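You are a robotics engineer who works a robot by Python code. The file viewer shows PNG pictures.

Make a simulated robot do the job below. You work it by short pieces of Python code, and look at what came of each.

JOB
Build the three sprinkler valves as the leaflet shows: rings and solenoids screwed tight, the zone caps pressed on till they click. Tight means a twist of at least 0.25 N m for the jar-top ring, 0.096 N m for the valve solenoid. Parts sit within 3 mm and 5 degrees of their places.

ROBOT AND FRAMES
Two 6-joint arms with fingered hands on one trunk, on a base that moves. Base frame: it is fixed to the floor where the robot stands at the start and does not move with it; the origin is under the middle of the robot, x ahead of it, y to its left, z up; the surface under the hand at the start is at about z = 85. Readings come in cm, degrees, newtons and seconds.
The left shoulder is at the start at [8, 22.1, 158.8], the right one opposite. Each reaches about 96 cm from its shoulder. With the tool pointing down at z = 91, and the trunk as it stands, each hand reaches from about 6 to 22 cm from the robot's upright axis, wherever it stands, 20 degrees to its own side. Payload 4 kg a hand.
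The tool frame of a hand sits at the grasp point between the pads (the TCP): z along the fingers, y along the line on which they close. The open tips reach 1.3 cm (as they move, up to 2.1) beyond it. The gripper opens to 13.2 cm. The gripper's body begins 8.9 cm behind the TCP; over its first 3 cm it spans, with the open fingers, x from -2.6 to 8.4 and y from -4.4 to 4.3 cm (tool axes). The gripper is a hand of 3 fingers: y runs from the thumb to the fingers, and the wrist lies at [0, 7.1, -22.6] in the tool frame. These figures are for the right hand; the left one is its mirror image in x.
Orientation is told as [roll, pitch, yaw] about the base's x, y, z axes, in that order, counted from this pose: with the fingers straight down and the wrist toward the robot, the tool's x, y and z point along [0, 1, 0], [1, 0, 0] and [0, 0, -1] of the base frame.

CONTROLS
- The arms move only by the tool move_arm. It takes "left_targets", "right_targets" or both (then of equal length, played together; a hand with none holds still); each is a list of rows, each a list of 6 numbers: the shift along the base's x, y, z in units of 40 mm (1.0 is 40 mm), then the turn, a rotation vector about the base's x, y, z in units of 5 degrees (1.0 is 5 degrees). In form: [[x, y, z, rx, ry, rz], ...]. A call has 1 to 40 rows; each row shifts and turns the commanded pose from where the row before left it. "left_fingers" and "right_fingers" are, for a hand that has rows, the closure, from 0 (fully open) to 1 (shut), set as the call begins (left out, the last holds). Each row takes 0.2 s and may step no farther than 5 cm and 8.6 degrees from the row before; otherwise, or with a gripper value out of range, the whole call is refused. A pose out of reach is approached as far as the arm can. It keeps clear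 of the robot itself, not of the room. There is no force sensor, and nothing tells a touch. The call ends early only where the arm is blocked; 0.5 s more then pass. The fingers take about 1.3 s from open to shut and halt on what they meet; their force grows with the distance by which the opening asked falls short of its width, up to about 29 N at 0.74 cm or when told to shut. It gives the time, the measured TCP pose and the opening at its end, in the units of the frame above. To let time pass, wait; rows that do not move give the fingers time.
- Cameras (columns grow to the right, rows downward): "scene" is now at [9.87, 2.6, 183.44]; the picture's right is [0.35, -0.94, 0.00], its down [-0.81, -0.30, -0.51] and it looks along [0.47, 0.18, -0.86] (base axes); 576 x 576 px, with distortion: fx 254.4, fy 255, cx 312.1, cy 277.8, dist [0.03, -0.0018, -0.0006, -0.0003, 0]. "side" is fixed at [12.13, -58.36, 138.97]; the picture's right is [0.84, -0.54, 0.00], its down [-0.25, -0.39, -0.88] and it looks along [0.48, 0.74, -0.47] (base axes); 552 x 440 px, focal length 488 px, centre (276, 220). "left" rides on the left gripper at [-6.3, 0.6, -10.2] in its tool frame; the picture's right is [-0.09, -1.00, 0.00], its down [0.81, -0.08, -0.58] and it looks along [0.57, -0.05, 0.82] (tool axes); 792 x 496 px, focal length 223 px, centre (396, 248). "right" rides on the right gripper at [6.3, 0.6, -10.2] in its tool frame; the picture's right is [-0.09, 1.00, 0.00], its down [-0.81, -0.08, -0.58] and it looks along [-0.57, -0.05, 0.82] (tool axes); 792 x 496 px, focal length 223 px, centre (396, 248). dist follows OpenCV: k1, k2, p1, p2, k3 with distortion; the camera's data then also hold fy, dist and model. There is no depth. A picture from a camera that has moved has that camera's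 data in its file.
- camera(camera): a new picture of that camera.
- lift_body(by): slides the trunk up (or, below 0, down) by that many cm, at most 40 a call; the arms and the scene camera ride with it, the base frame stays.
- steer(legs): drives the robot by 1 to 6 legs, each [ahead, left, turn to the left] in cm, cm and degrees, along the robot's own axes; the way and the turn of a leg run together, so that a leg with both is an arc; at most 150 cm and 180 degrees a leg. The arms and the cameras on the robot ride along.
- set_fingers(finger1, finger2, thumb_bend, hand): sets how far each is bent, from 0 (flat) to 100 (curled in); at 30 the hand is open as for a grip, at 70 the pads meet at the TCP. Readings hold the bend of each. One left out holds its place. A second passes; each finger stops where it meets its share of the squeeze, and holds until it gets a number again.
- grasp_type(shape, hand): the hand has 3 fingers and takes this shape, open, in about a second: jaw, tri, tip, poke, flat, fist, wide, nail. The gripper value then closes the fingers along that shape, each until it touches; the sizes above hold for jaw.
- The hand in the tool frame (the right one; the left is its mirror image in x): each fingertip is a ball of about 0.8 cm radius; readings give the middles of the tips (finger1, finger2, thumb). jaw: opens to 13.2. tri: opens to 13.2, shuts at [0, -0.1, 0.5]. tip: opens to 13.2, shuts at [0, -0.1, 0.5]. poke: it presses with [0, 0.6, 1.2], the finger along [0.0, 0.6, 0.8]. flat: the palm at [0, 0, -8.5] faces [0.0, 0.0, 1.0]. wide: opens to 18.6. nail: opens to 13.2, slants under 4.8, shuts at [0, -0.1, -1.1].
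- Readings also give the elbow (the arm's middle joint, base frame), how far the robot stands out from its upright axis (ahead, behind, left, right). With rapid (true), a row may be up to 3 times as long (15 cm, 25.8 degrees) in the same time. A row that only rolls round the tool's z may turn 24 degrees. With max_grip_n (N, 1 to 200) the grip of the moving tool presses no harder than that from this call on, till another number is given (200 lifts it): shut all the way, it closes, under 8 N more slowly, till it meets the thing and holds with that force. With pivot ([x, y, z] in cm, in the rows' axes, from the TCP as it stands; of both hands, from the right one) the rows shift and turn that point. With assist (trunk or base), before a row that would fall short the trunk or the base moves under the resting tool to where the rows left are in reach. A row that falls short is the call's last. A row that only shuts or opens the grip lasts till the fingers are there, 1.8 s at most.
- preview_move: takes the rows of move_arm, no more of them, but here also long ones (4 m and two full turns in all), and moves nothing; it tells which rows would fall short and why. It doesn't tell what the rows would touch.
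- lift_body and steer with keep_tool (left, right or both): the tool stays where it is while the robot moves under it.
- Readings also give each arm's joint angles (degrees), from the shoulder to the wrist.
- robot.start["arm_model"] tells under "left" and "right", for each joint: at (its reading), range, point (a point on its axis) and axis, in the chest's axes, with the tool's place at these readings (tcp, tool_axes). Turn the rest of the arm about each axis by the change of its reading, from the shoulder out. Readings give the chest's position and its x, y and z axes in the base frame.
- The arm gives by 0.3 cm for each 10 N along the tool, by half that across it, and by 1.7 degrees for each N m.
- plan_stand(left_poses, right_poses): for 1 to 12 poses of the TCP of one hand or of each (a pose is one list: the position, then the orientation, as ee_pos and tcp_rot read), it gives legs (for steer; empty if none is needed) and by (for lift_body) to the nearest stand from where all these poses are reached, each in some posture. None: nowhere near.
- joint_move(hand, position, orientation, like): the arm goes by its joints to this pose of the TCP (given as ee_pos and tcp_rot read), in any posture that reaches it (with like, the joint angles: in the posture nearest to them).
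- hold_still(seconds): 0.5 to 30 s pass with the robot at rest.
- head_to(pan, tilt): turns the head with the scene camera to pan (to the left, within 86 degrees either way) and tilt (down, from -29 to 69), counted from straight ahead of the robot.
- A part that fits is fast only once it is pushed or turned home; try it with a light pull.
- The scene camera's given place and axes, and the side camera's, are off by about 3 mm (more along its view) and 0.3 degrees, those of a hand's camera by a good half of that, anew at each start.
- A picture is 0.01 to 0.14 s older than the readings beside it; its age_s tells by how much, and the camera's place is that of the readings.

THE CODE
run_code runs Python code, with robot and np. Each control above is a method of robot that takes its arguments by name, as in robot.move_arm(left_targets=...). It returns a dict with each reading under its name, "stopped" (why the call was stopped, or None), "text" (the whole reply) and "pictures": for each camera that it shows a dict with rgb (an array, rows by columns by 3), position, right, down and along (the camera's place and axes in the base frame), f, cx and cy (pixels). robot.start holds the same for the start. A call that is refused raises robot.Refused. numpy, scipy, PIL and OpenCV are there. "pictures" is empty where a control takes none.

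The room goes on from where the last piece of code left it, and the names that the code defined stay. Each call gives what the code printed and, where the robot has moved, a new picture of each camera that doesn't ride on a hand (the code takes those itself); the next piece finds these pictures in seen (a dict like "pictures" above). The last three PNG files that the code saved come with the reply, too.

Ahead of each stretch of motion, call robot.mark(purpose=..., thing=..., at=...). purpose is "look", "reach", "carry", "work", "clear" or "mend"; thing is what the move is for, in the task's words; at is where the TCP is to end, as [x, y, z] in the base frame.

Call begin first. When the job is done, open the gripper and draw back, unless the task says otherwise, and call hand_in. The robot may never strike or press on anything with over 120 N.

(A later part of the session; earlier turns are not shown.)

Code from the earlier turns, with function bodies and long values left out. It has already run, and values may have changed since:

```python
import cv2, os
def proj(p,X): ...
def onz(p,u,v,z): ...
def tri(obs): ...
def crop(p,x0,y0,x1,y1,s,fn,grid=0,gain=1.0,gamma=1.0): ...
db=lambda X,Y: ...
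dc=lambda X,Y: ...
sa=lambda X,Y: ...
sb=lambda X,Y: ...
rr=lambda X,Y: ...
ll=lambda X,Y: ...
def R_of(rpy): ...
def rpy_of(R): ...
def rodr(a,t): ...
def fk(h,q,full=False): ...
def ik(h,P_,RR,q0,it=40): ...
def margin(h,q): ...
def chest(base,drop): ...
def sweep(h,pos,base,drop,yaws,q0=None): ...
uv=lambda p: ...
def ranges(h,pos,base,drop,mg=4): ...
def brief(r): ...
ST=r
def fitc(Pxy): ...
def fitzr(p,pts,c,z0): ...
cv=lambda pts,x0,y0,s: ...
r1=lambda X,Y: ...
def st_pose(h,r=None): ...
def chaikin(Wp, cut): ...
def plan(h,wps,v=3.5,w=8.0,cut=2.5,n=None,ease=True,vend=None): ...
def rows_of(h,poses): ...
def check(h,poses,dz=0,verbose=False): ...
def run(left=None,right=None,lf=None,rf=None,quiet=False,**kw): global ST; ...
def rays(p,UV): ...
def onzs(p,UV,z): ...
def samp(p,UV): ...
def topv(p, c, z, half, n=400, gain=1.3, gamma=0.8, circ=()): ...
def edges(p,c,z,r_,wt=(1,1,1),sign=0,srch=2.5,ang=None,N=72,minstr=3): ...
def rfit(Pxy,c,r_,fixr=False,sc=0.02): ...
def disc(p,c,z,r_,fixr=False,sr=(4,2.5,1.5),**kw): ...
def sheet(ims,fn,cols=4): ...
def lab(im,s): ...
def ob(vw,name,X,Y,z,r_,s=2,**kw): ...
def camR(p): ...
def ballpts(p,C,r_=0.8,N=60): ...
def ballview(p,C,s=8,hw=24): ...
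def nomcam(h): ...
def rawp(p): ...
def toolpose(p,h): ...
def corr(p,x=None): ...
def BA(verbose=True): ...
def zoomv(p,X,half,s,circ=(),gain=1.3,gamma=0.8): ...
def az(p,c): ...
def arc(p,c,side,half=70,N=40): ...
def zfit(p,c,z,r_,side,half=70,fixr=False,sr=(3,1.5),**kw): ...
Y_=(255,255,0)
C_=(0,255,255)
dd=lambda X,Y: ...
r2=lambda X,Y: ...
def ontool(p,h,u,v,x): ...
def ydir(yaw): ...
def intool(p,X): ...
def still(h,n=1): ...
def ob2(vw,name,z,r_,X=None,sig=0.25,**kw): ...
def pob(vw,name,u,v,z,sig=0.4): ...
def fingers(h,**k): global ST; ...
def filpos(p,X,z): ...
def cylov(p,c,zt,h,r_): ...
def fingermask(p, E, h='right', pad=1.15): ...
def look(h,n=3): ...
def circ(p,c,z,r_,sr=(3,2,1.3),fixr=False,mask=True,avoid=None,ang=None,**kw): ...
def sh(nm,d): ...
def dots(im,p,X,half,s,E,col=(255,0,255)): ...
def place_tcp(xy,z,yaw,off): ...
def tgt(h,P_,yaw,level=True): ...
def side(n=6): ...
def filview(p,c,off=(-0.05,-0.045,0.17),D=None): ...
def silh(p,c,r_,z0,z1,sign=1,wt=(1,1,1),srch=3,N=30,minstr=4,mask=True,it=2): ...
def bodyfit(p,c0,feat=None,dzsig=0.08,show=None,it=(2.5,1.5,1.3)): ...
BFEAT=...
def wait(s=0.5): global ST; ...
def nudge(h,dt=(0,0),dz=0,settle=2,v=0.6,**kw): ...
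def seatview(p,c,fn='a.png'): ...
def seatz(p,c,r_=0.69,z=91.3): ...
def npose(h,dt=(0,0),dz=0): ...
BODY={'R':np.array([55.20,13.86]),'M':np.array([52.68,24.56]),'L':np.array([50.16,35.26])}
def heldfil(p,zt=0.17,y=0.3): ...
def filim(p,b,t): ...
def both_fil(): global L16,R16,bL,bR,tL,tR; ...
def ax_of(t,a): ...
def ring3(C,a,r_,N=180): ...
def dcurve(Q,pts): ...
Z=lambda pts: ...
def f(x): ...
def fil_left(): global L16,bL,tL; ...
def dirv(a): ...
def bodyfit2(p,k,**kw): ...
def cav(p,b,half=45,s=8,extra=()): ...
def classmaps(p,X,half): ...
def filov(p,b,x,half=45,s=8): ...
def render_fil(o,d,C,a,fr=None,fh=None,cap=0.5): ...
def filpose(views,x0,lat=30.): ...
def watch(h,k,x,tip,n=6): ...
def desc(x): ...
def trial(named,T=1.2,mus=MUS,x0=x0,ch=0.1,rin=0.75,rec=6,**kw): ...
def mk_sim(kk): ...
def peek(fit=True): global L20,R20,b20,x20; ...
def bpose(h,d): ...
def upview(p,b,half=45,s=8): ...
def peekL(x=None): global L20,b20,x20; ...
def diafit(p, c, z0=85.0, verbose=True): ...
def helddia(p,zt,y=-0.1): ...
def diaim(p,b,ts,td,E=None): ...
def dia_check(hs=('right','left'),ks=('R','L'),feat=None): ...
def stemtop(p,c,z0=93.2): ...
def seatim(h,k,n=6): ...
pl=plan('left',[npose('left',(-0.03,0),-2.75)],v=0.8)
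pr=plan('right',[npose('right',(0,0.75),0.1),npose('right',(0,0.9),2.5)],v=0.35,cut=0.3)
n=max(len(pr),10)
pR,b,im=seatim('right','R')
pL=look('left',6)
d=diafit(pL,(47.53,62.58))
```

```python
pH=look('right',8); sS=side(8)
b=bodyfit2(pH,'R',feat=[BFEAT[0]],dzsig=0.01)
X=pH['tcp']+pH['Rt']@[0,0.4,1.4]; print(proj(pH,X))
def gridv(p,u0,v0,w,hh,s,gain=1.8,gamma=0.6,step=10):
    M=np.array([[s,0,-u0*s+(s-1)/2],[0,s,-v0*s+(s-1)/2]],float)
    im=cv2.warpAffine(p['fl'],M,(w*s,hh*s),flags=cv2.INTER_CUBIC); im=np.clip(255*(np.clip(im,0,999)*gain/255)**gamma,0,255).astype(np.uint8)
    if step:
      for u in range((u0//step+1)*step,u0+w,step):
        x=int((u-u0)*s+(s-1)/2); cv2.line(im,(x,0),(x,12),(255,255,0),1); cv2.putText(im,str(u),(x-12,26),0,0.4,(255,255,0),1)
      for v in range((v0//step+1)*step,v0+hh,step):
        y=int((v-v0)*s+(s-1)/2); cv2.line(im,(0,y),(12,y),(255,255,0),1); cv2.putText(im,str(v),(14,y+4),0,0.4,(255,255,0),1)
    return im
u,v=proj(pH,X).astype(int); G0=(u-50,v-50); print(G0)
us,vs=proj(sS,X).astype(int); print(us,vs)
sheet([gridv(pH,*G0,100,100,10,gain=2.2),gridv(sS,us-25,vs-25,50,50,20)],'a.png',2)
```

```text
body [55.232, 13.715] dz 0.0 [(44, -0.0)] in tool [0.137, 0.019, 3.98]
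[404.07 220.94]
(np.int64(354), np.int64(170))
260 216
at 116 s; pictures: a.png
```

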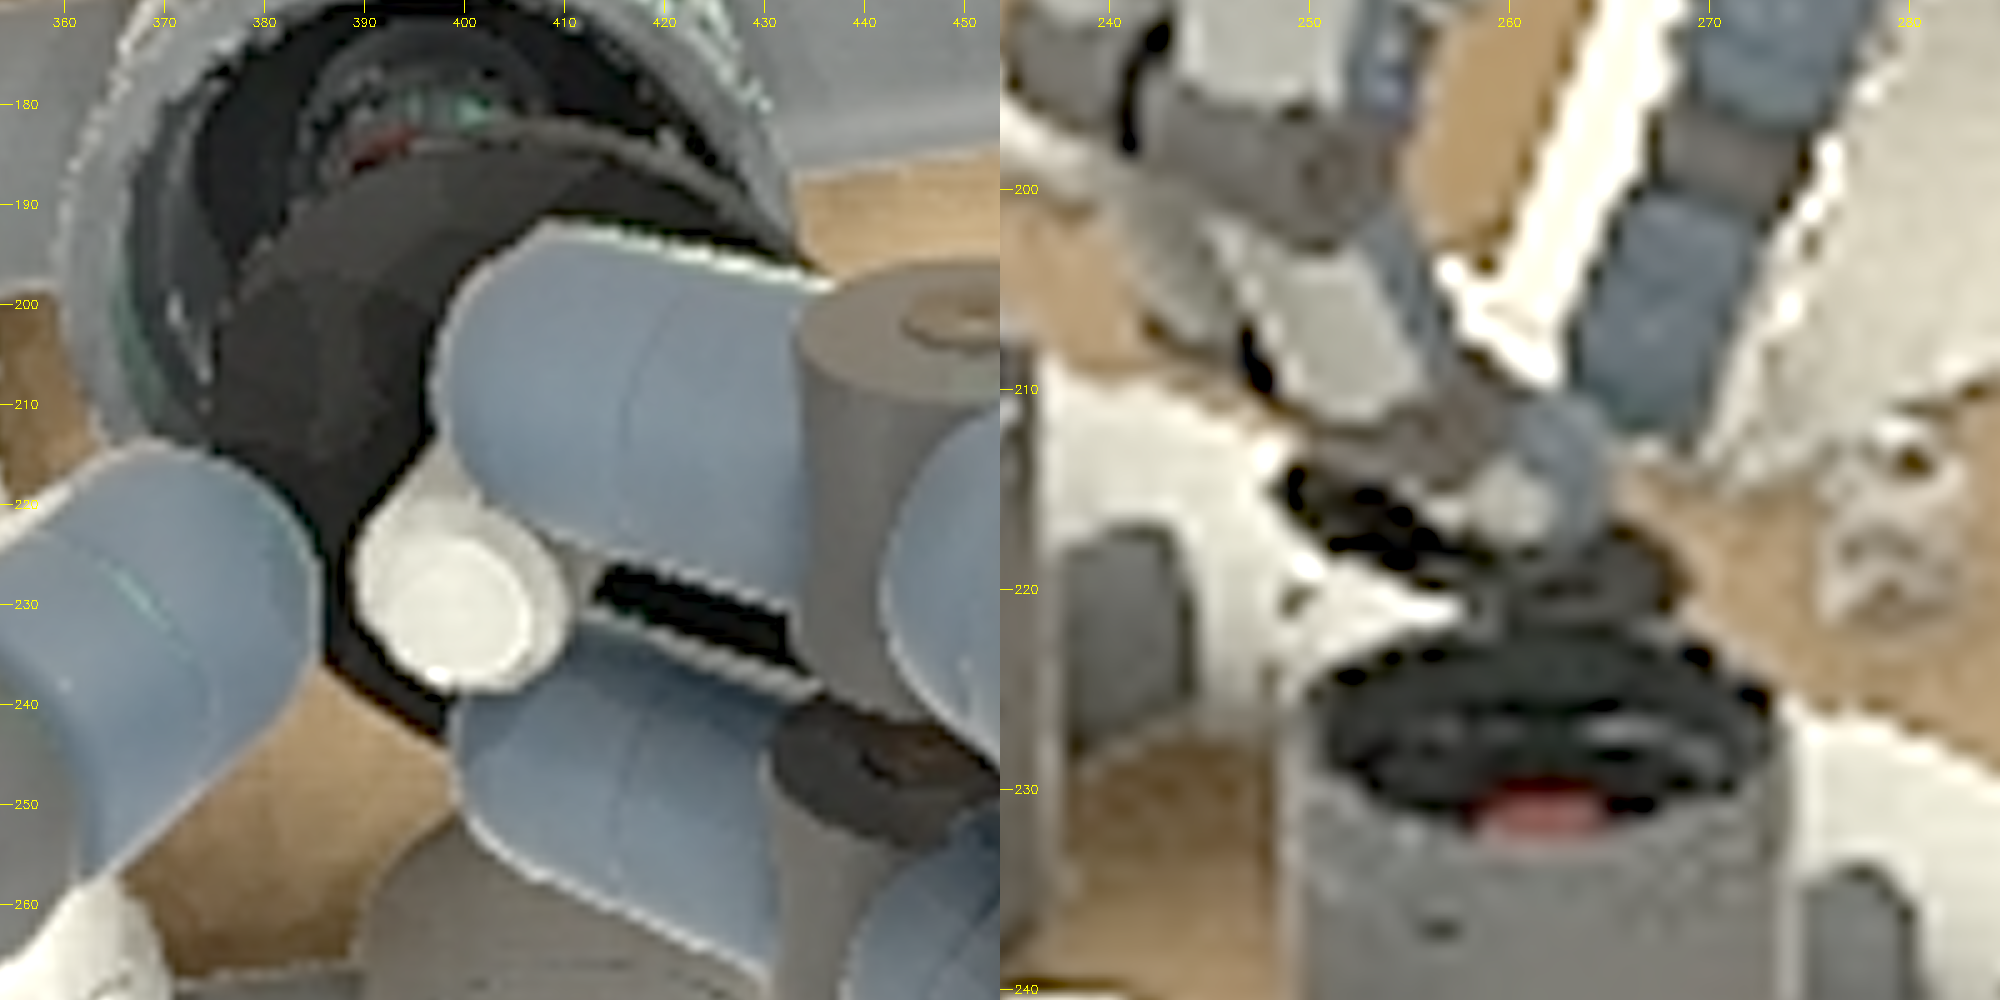

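```python
from scipy.optimize import least_squares
def circ3(p,x,h_,r_,N=360):
    # x: tool-frame centre of the part's bottom (3), tilt of its up-axis toward tool x,y (deg)
    a=np.array([np.tan(np.radians(x[3])),np.tan(np.radians(x[4])),-1.0]); a/=np.linalg.norm(a)
    e1=np.cross(a,[0,1,0]); e1/=np.linalg.norm(e1); e2=np.cross(a,e1); t=np.linspace(0,2*np.pi,N,endpoint=False)
    return x[:3]+a*h_+r_*(np.outer(np.cos(t),e1)+np.outer(np.sin(t),e2))
def projt(p,T): return proj(p,p['tcp']+np.atleast_2d(T)@p['Rt'].T)
def posefit(p,obs,x0,prior=None):
    def res(x):
        o=[]
        for pts,h_,r_,w_ in obs:
            q=projt(p,circ3(p,x,h_,r_,720 if r_>0 else 1)).reshape(-1,2)
            if r_==0: o+=list((q[0]-pts[0])*w_)
            else: o+=list(np.min(np.linalg.norm(np.array(pts)[:,None]-q[None],axis=2),axis=1)*w_)
        if prior: o+=list(prior(x))
        return np.array(o)
    r=least_squares(res,x0,diff_step=None,x_scale=[.1,.1,.1,3,3],jac='3-point'); return r.x,res(r.x)
Z=lambda L,G=G0,s=10:(np.array(L,float)-(s-1)/2)/s+np.array(G)
obs=[(Z([(215,360),(225,315),(250,260),(290,210),(440,150),(520,142),(600,150),(680,185),(330,665),(380,705),(440,740)]),0.25,2.115,1),
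     (Z([(560,115),(620,125),(680,155),(740,190)]),0.0,2.115,1),(Z([(460,610)]),1.6,0,2),(Z([(355,575),(568,590),(380,630),(540,545)]),1.42,0.6,1)]
x,e=posefit(pH,obs,np.array([0,0.6,1.6,0,-18.])); print(x.round(2),e.round(1))
def drawpose(im,p,x,cs,G,s):
    for h_,r_,col in cs:
        for q in projt(p,circ3(p,x,h_,r_,48)): cv2.circle(im,(int((q[0]-G[0])*s+(s-1)/2),int((q[1]-G[1])*s+(s-1)/2)),1,col,-1)
    return im
im=drawpose(gridv(pH,*G0,100,100,10,gain=2.2),pH,x,[(0,2.115,Y_),(0.25,2.115,C_),(1.6,0.42,(255,0,0)),(1.42,0.6,(255,0,0)),(0.25,0.6,(255,0,0))],G0,10)
im2=gridv(sS,us-25,vs-25,50,50,20)
for q in proj(sS,pH['tcp']+circ3(pH,x,0.1,2.115,48)@pH['Rt'].T): cv2.circle(im2,(int((q[0]-us+25)*20+9.5),int((q[1]-vs+25)*20+9.5)),2,Y_,-1)
for q in proj(sS,np.c_[b['c'][0]+2.17*np.cos(np.arange(48)/7.64),b['c'][1]+2.17*np.sin(np.arange(48)/7.64),np.full(48,92.5)]): cv2.circle(im2,(int((q[0]-us+25)*20+9.5),int((q[1]-vs+25)*20+9.5)),2,C_,-1)
sheet([im,im2],'a.png',2)
C=circ3(pH,x,0,2.115); print('low',C[C[:,2].argmax()].round(2),'high',C[C[:,2].argmin()].round(2),'stem top',circ3(pH,x,1.6,0,1).round(2), 'xrange',C[:,0].min(),C[:,0].max())
```

```text
[  0.14   0.71   1.65  -1.86 -22.09] [ 0.2  0.1  0.   0.1  1.   0.6  0.1  0.3  0.1  0.1  0.1  0.6  0.8  0.1  0.1 -0.7  0.4  1.2  0.2  0.6  0.4]
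low [-0.02 -1.25  2.45] high [0.29 2.66 0.86] stem top [[0.09 0.1  0.17]] xrange -1.9779784326385461 2.2500583204417537
at 116 s; pictures: a.png
```

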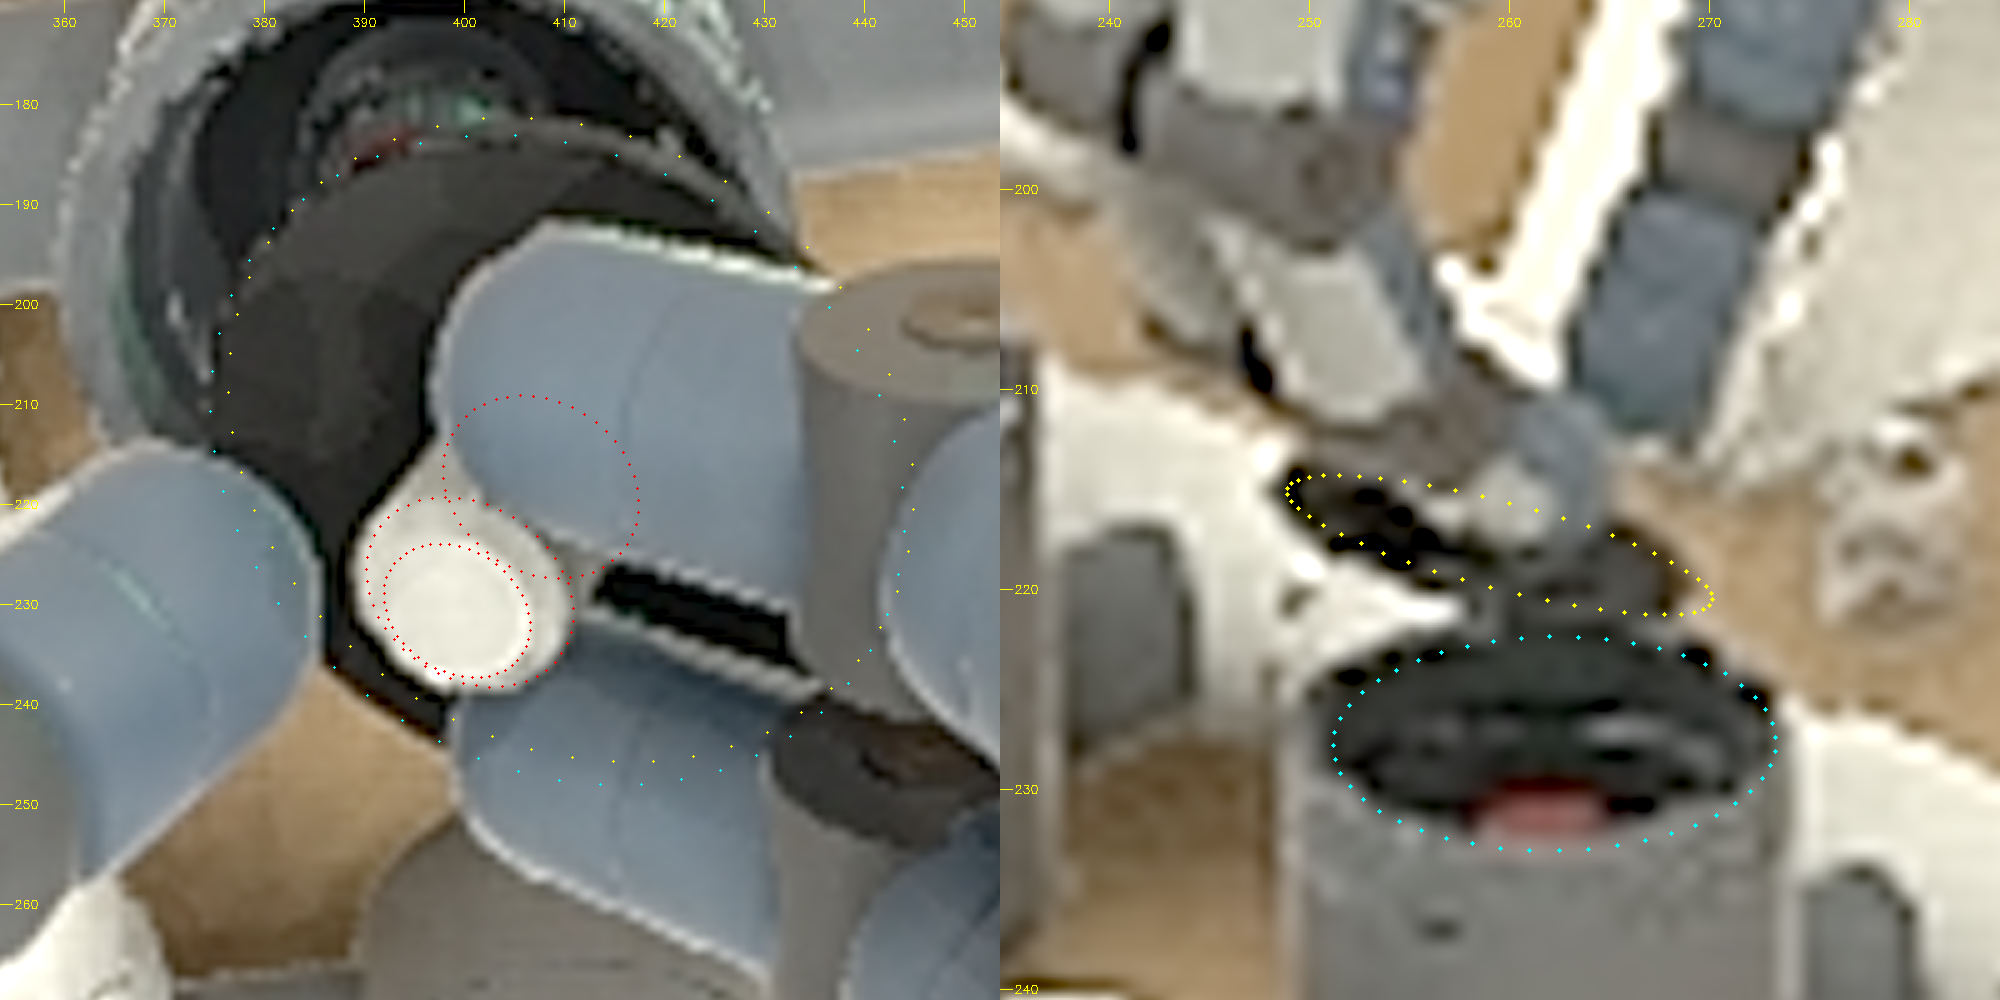

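```python
robot.mark(purpose='mend',thing='right diaphragm back into its body',at=[56.0,13.9,94.1])
nudge('right',(0.0,-0.68),-1.3,settle=0,v=0.6,max_grip_n=10)
fingers('right',thumb_bend=46)
def hang():
    p=look('right',6); b=bodyfit2(p,'R',feat=[BFEAT[0]],dzsig=0.01)
    im=drawpose(gridv(p,354,160,100,100,9,gain=2.2),p,x,[(0,2.115,Y_),(0.25,2.115,C_),(1.6,0.42,(255,0,0)),(1.42,0.6,(255,0,0))],(354,160),9)
    im2=zoomv(p,[*b['c'],92.5],50,9,[(b['c'],93.2,0.42,C_),(b['c'],93.02,0.6,C_),(b['c'],91.85,2.11,Y_),(b['c'],92.5,2.17,(255,0,0))],gain=2.0,gamma=0.6)
    sheet([im,im2],'a.png',2); print(ST['right_fingertips']); return p,b
p,b=hang()
```

```text
t=117.1 right at [55.84 14.03 95.22] rot [0.1, 0.2, -170.1] err [-0.36  0.04  0.08] [ 0.03  0.15 -0.1 ] w=1.22 q=[-35.6, -11.3, 0.0, 101.8, -28.0, -60.4, -133.4] chest z 158.8
t=118.2 right bend [70.0, 71.0, 55.0] tips [[1.13, 0.87, 0.53], [-1.18, 0.77, 0.54], [0.03, -3.77, 0.61]] w=3.29 stopped=None
body [55.193, 13.759] dz -0.0 [(41, 0.0)] in tool [0.112, 0.664, 2.683]
[[1.13, 0.87, 0.53], [-1.18, 0.77, 0.54], [0.03, -3.77, 0.61]]
at 118 s; pictures: scene, side, a.png
```

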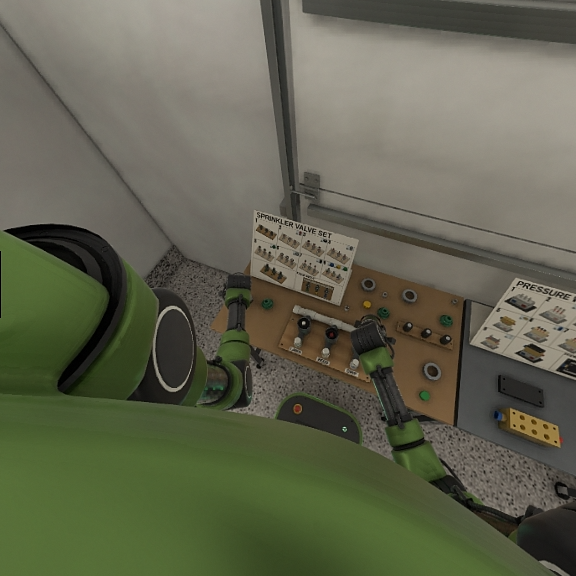

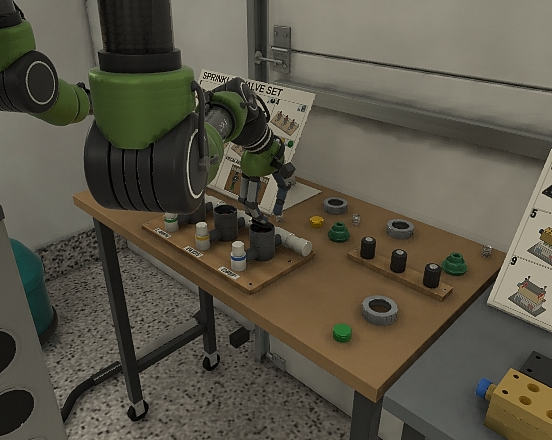

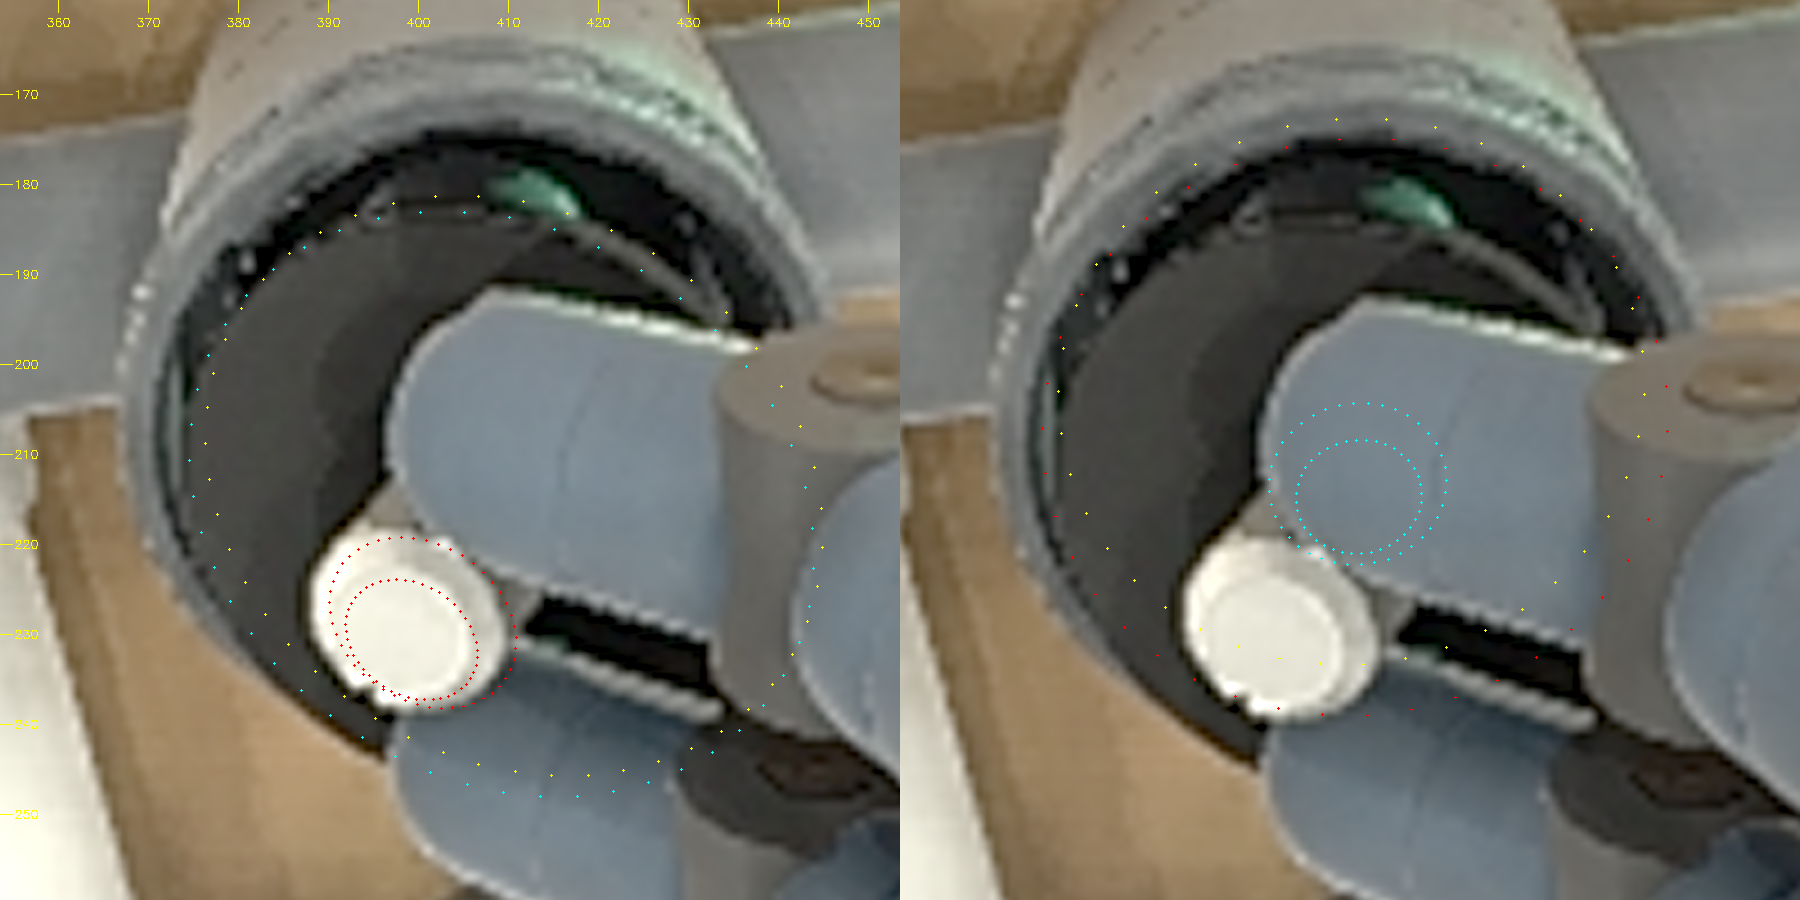

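```python
pr=plan('right',[npose('right',(-0.02,-0.04),-1.13),npose('right',(-0.02,0.10),-1.48),npose('right',(-0.02,0.2),-1.68)],v=0.22,cut=0.05)
run(right=pr+[pr[-1]]*2)
p,b=hang()
```

```text
t=120.7 right at [55.82 13.88 93.79] rot [0.1, 0.1, -170.1] err [-0.18 -0.1   0.33] [ 0.01  0.25 -0.1 ] w=4.39 q=[-35.4, -11.1, 0.0, 99.3, -28.5, -58.3, -132.3] chest z 158.8
body [55.229, 13.944] dz 0.0 [(44, -0.002)] in tool [0.007, 0.615, 1.191]
[[1.13, 0.87, 0.53], [-1.18, 0.77, 0.54], [-0.01, -4.75, 0.41]]
at 121 s; pictures: scene, side, a.png
```

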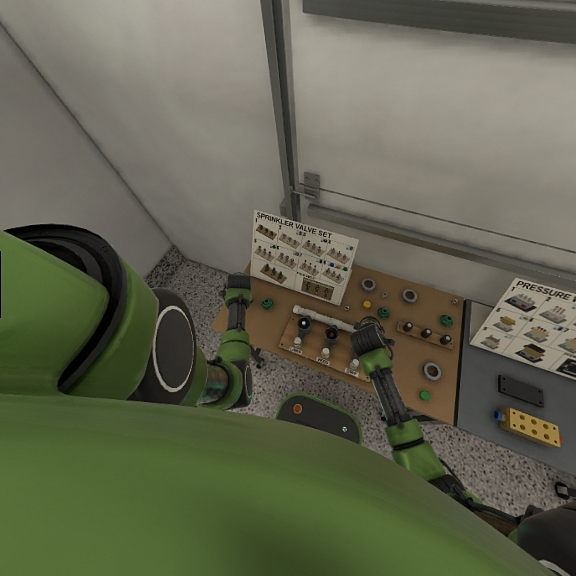

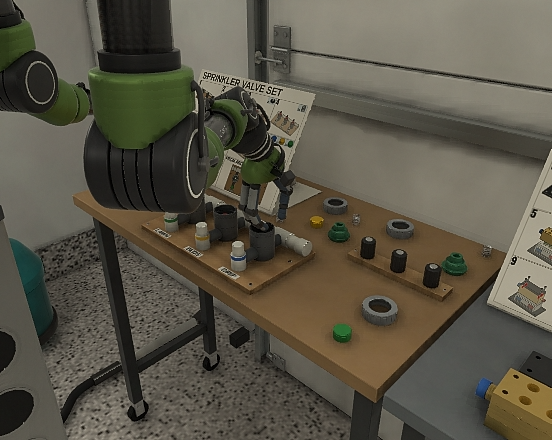

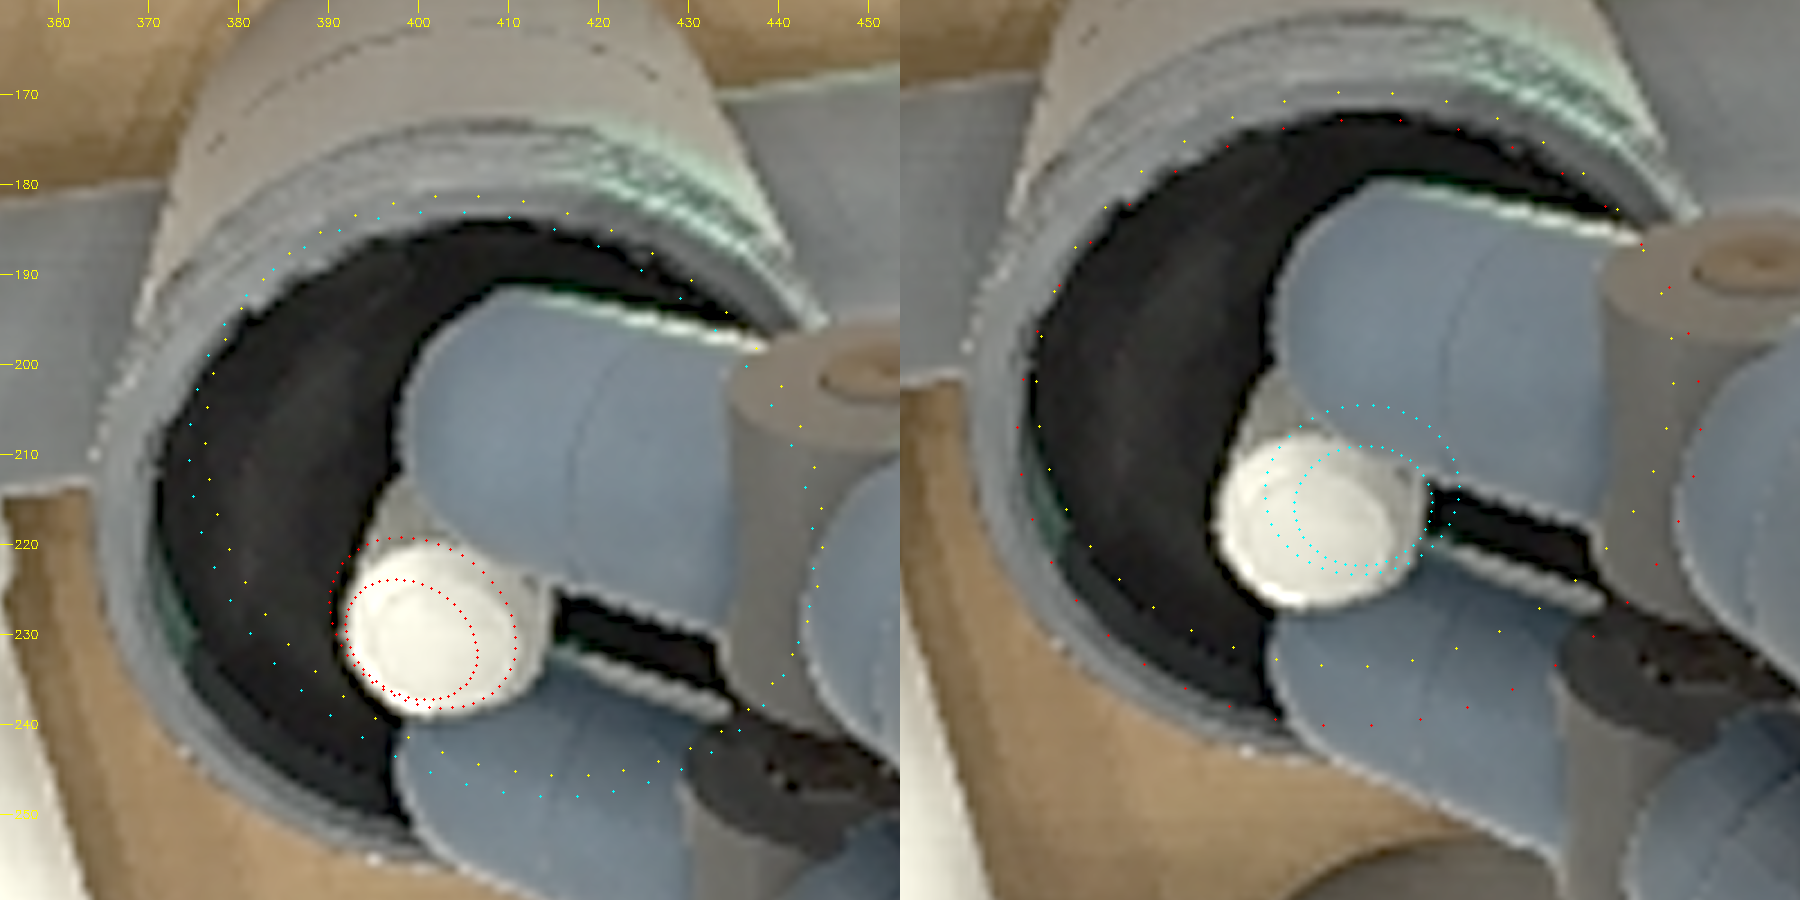

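```python
nudge('right',(-0.03,0.25),-0.2,v=0.12)
p,b=hang()
```

```text
t=122.0 right at [55.62 13.89 93.46] rot [0.1, 0.2, -170.1] err [-0.13 -0.07  0.2 ] [ 0.03  0.15 -0.1 ] w=4.38 q=[-35.9, -11.3, 0.0, 99.1, -29.0, -58.1, -131.6] chest z 158.8
body [55.273, 13.861] dz 0.0 [(44, 0.001)] in tool [0.062, 0.387, 0.98]
[[1.13, 0.87, 0.53], [-1.18, 0.77, 0.54], [-0.01, -4.75, 0.41]]
at 122 s; pictures: scene, side, a.png
```

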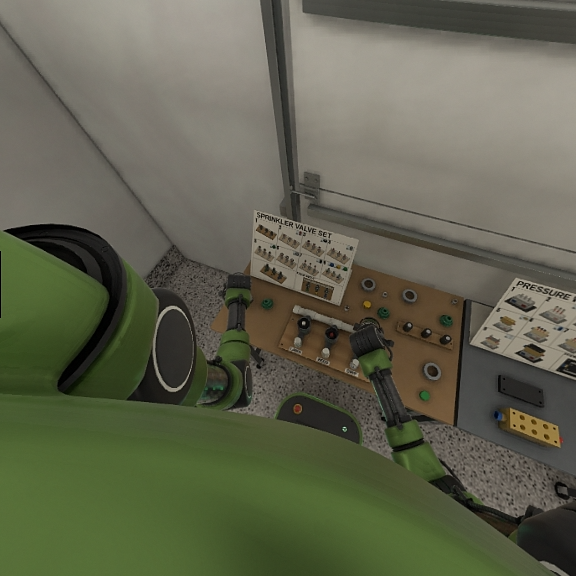

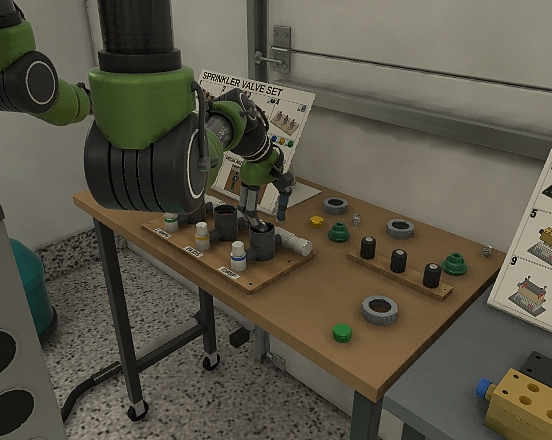

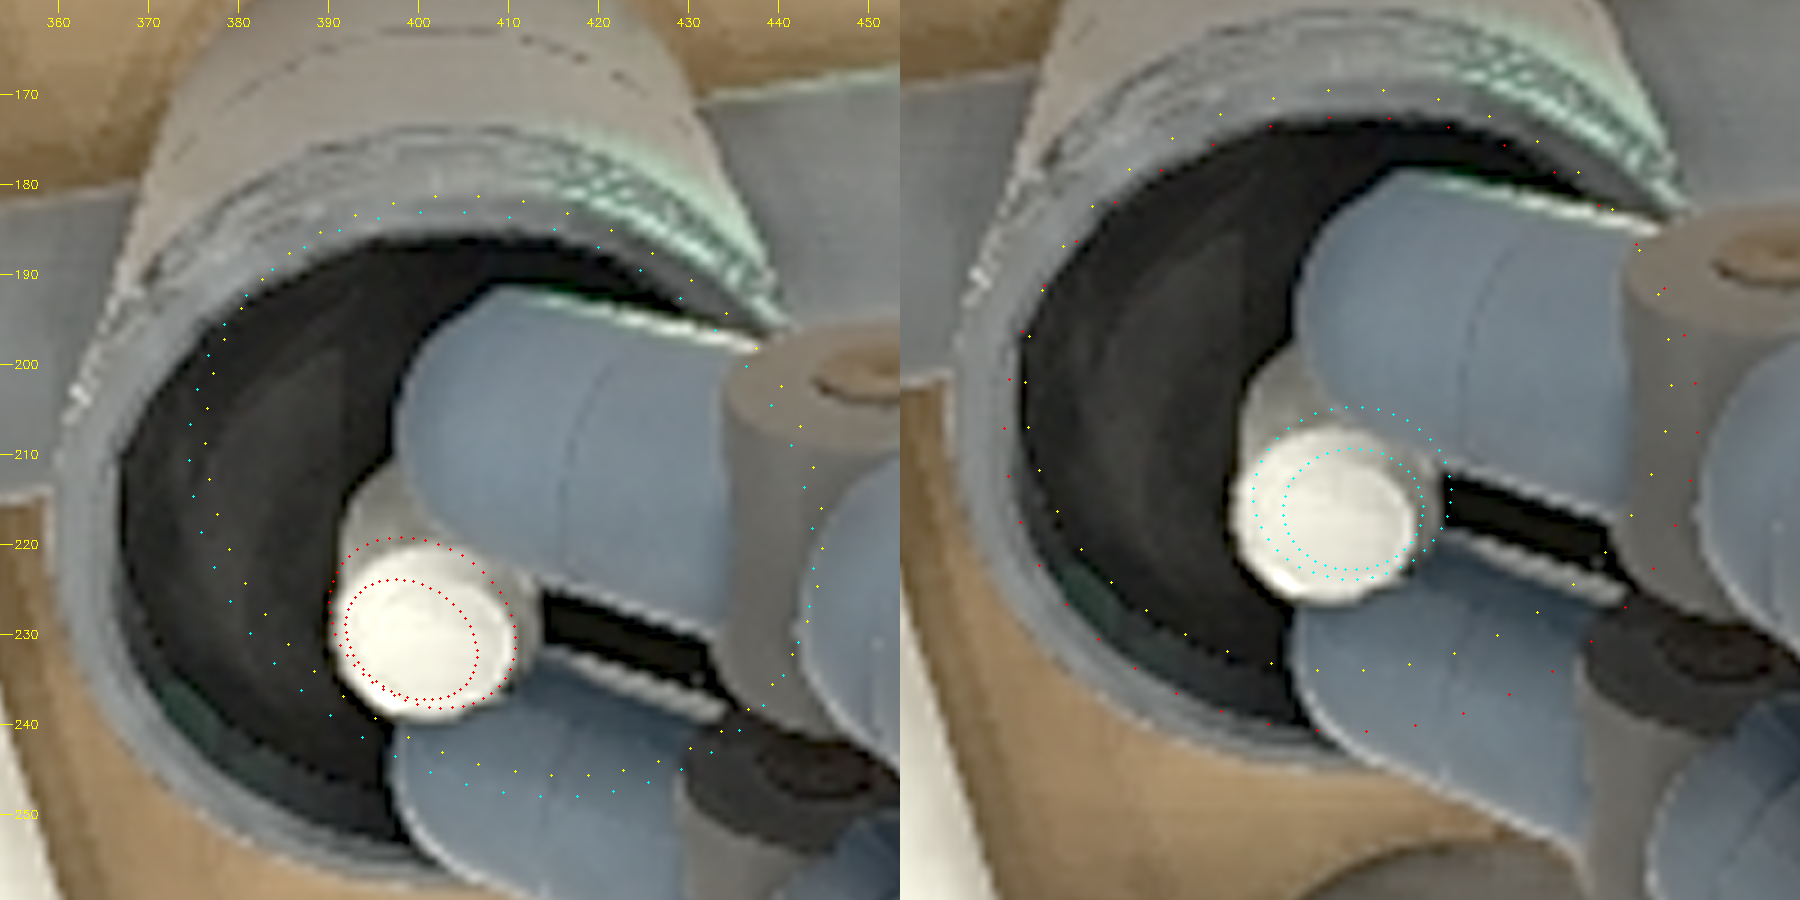

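```python
robot.mark(purpose='clear',thing='right diaphragm',at=[54.9,13.8,95.0])
pr=plan('right',[npose('right',(0,0.35),-0.03),npose('right',(0,0.7),0.3),npose('right',(0,0.85),0.7)],v=0.18,cut=0.05)
run(right=pr)
p,b=hang()
```

```text
t=124.2 right at [54.58 13.79 94.06] rot [0.1, 0.2, -170.1] err [-0.33 -0.02  0.1 ] [ 0.03  0.15 -0.1 ] w=4.27 q=[-37.2, -12.6, 0.0, 101.1, -29.4, -59.5, -130.7] chest z 158.8
body [55.223, 13.925] dz 0.0 [(43, -0.0)] in tool [0.05, -0.613, 1.626]
[[1.19, 0.77, 0.56], [-1.27, 0.62, 0.47], [-0.01, -4.75, 0.41]]
at 124 s; pictures: scene, side, a.png
```

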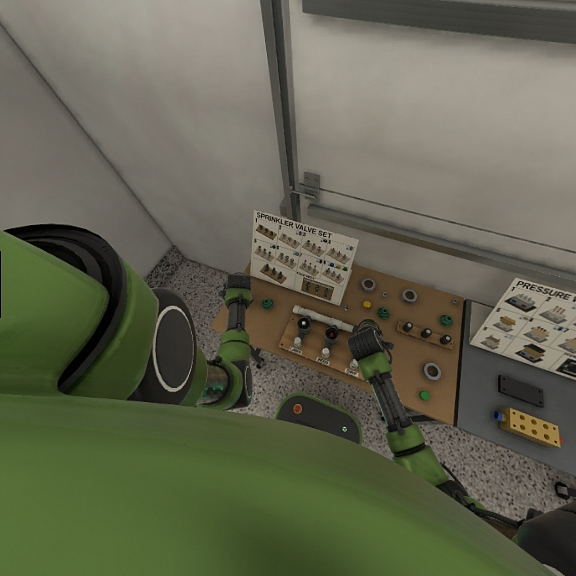

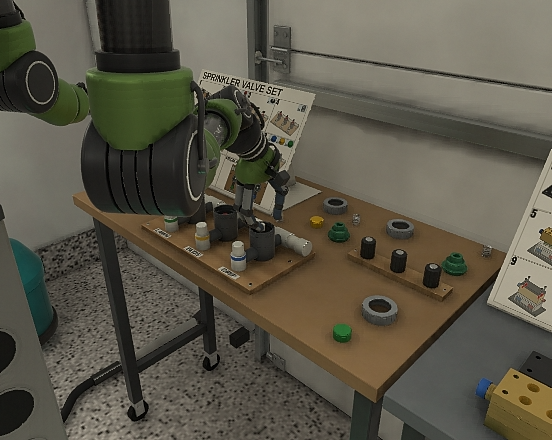

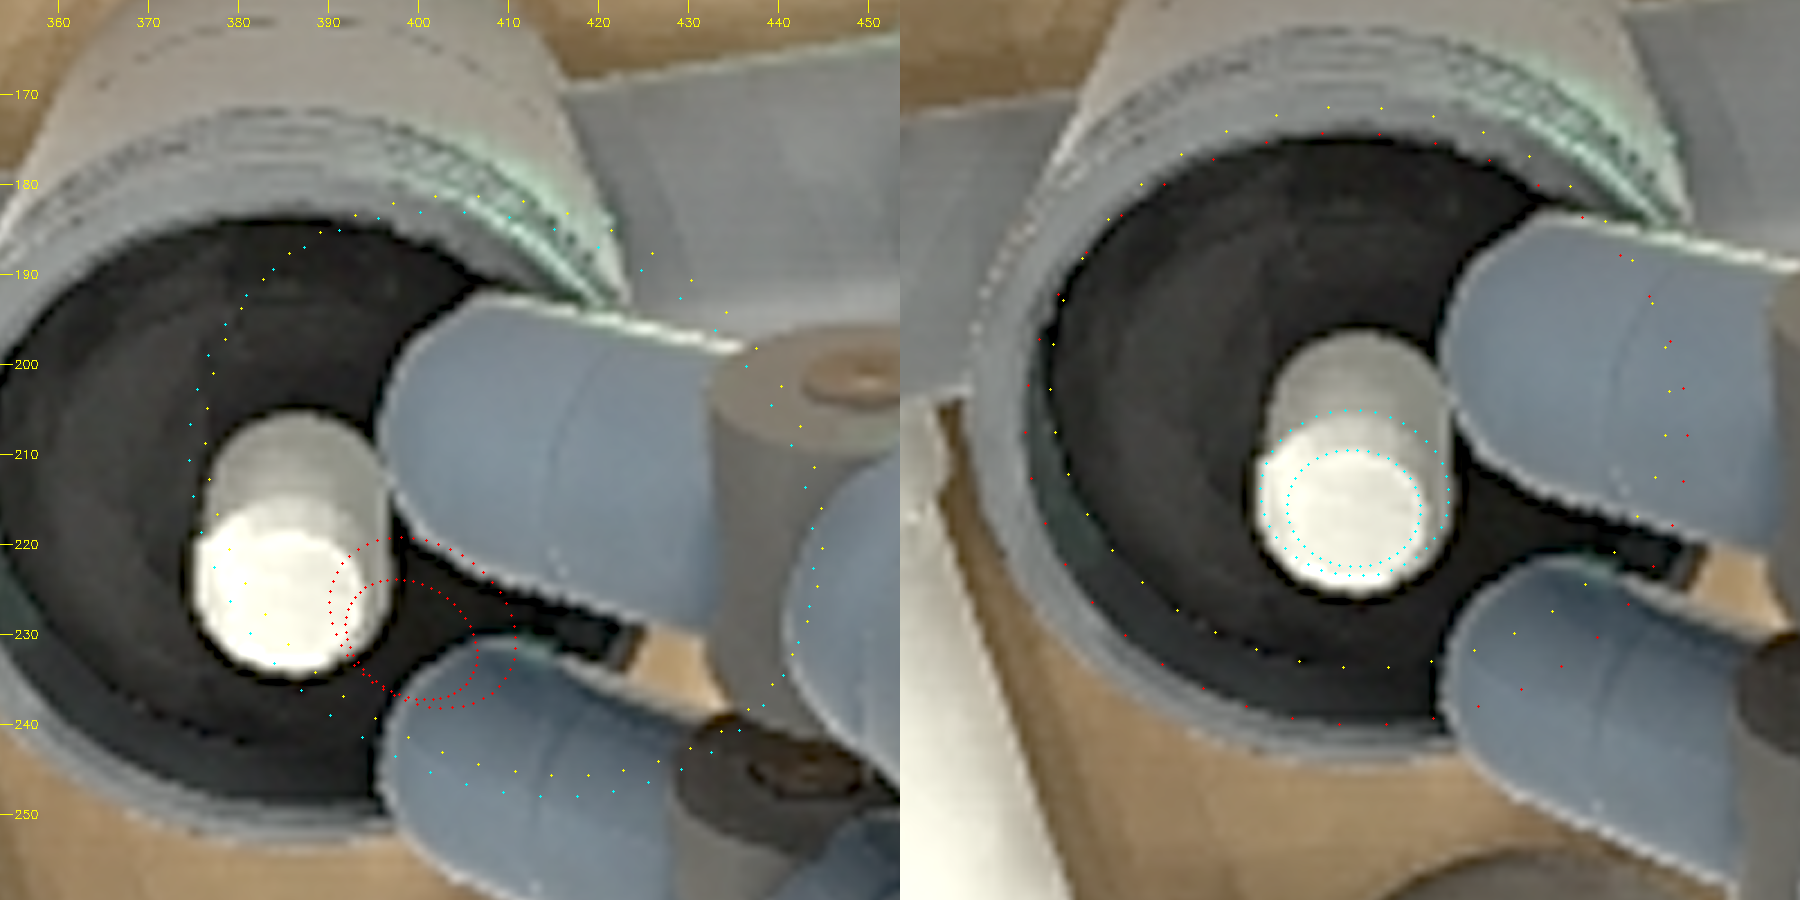

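```python
def yawrange(h,P_,dz,ys=None,mm=4):
    c=np.array(ST['chest position'],float); c[2]=158.8+dz; Rc=np.array(ST['chest axes']).T
    y0=170 if h=='right' else -140; out=[]
    for sg in (-1,1):
        q=np.array(ST[h+'_joint angles']); last=None
        for y in np.arange(y0,y0+sg*130,sg*5):
            q,ok=ik(h,Rc.T@(np.array(P_)-c),Rc.T@R_of([0,0,y]),q)
            if ok and min(margin(h,q),q[3]-18)>mm: out.append(y)
    out=sorted(set(out))
    if not out: return None
    segs=[];a=out[0];pr_=a
    for y in out[1:]:
        if y-pr_>5: segs.append((int(a),int(pr_))); a=y
        pr_=y
    segs.append((int(a),int(pr_))); return segs
for dz in (0,-7,-10,-14):
    print('dz',dz)
    for k in 'RML':
        print(' ',k,[(z,yawrange('right',(*BODY[k],z),dz)) for z in (95,100)],'| left',[(z,yawrange('left',(*BODY[k],z),dz)) for z in (95,100)])
    for nm,P_ in dict(sprA=(67.2,25.9,87.5),sprB=(82.3,15.3,87.5),sprC=(95,-9.7,87.5),bonM=(74,12.6,88.5),bonR=(85,-9.6,88.5),ringA=(82,23.7,86.7),ringB=(87.5,6.7,86.7),ringC=(63.2,-11.5,86.7)).items():
        print('  ',nm,yawrange('right',P_,dz),end=';')
    print()
```

```text
dz 0
  R [(95, [(110, 210)]), (100, [(120, 210)])] | left [(95, [(-195, -90)]), (100, [(-195, -105)])]
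  M [(95, [(115, 225)]), (100, [(130, 225)])] | left [(95, [(-185, -80)]), (100, [(-180, -95)])]
  L [(95, [(45, 235)]), (100, [(130, 235)])] | left [(95, [(-165, -65)]), (100, [(-165, -75)])]
   sprA [(145, 215)];   sprB None;   sprC None;   bonM [(105, 200)];   bonR [(120, 175)];   ringA None;   ringB None;   ringC [(45, 170)];
dz -7
  R [(95, [(125, 210)]), (100, [(135, 210)])] | left [(95, [(-195, -105)]), (100, [(-195, -120)])]
  M [(95, [(135, 225)]), (100, [(145, 225)])] | left [(95, [(-180, -95)]), (100, [(-180, -110)])]
  L [(95, [(135, 235)]), (100, [(145, 230)])] | left [(95, [(-165, -80)]), (100, [(-165, -90)])]
   sprA [(90, 215)];   sprB [(135, 195)];   sprC None;   bonM [(45, 195)];   bonR [(75, 170)];   ringA [(180, 205)];   ringB [(145, 185)];   ringC [(65, 170)];
dz -10
  R [(95, [(135, 210)]), (100, [(145, 210)])] | left [(95, [(-195, -115)]), (100, [(-195, -125)])]
  M [(95, [(140, 225)]), (100, [(150, 220)])] | left [(95, [(-180, -105)]), (100, [(-180, -115)])]
  L [(95, [(140, 230)]), (100, [(155, 230)])] | left [(95, [(-165, -85)]), (100, [(-160, -95)])]
   sprA [(45, 215)];   sprB [(115, 195)];   sprC [(155, 170)];   bonM [(80, 195)];   bonR [(55, 170)];   ringA [(160, 205)];   ringB [(125, 185)];   ringC [(70, 170)];
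dz -14
  R [(95, [(140, 210)]), (100, [(150, 210)])] | left [(95, [(-195, -120)]), (100, [(-190, -130)])]
  M [(95, [(150, 220)]), (100, [(160, 220)])] | left [(95, [(-180, -110)]), (100, [(-180, -120)])]
  L [(95, [(150, 230)]), (100, [(160, 230)])] | left [(95, [(-165, -95)]), (100, [(-160, -105)])]
   sprA [(105, 210)];   sprB [(95, 195)];   sprC [(130, 170)];   bonM [(95, 195)];   bonR [(50, 170)];   ringA [(140, 200)];   ringB [(105, 185)];   ringC [(80, 170)];
at 124 s; pictures: none, as the robot has not moved
```

```python
robot.mark(purpose='carry',thing='third diaphragm to the middle valve body (right hand reaches for a spring)',at=[49.0,55.0,93.0])
pr=plan('right',[npose('right',(0,0),2.6),tgt('right',(63,13.5,98),185),tgt('right',(74,14,97),178)],v=3.2,cut=1.5)
pl=plan('left',[bpose('left',(0,0,3)),tgt('left',(48.2,60,93.5),-123)],v=1.2,cut=1.5)
print(len(pr),len(pl),check('right',pr),check('left',pl))
run(left=pl,right=pr,rf=0.7)
pL=look('left',8)
X=pL['tcp']+pL['Rt']@[-0.09,-0.16,1.92]; d=diafit(pL,X[:2],X[2]); print(intool(pL,[*d[0],X[2]]))
u,v=proj(pL,X).astype(int); G1=(u-50,v-50)
xl=np.array([*intool(pL,[*d[0],X[2]]),0,0])
DC=[(0,2.115,Y_),(0.25,2.115,C_),(1.62,0.44,(255,0,0)),(1.42,0.63,(255,0,0)),(0.25,0.63,(255,0,0))]
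sheet([drawpose(gridv(pL,*G1,100,100,10,gain=2.0),pL,xl,DC,G1,10)],'a.png',1); print(ST['left_fingertips'])
```

```text
8 8 ((np.float64(32.3), 4, array([ -23.,    3.,   91.,  -25.,  -61., -140.])), array([ -19.,   12.,   78.,  -26.,  -58., -138.])) ((np.float64(15.1), 7, array([  26.,   -5.,   93.,  -15.,  -50., -157.])), array([  26.,   -5.,   93.,  -15.,  -50., -157.]))
t=126.5 left at [47.96 60.24 93.34] rot [0.0, -0.2, -122.8] err [-0.35  0.06  0.06] [-0.29  0.18  0.2 ] w=0.13 q=[26.4, -6.2, 0.0, 94.1, -14.4, -50.1, -157.4] chest z 158.79
t=126.5 right at [73.93 13.82 97.02] rot [0.5, 0.1, 178.2] err [-0.38 -0.13  0.18] [-0.27  0.19  0.2 ] w=3.88 q=[-19.2, 11.4, 0.0, 80.0, -25.4, -59.5, -138.6] chest z 158.79
dia [48.077, 60.411] r 2.103 [1, 38] 0.008 in tool [-0.111, -0.163, 0.32]
[-0.11 -0.16  1.92]
[[-1.17, 0.45, 0.44], [1.26, 0.19, 0.52], [0.0, -1.47, 0.4]]
at 126 s; pictures: scene, side, a.png
```

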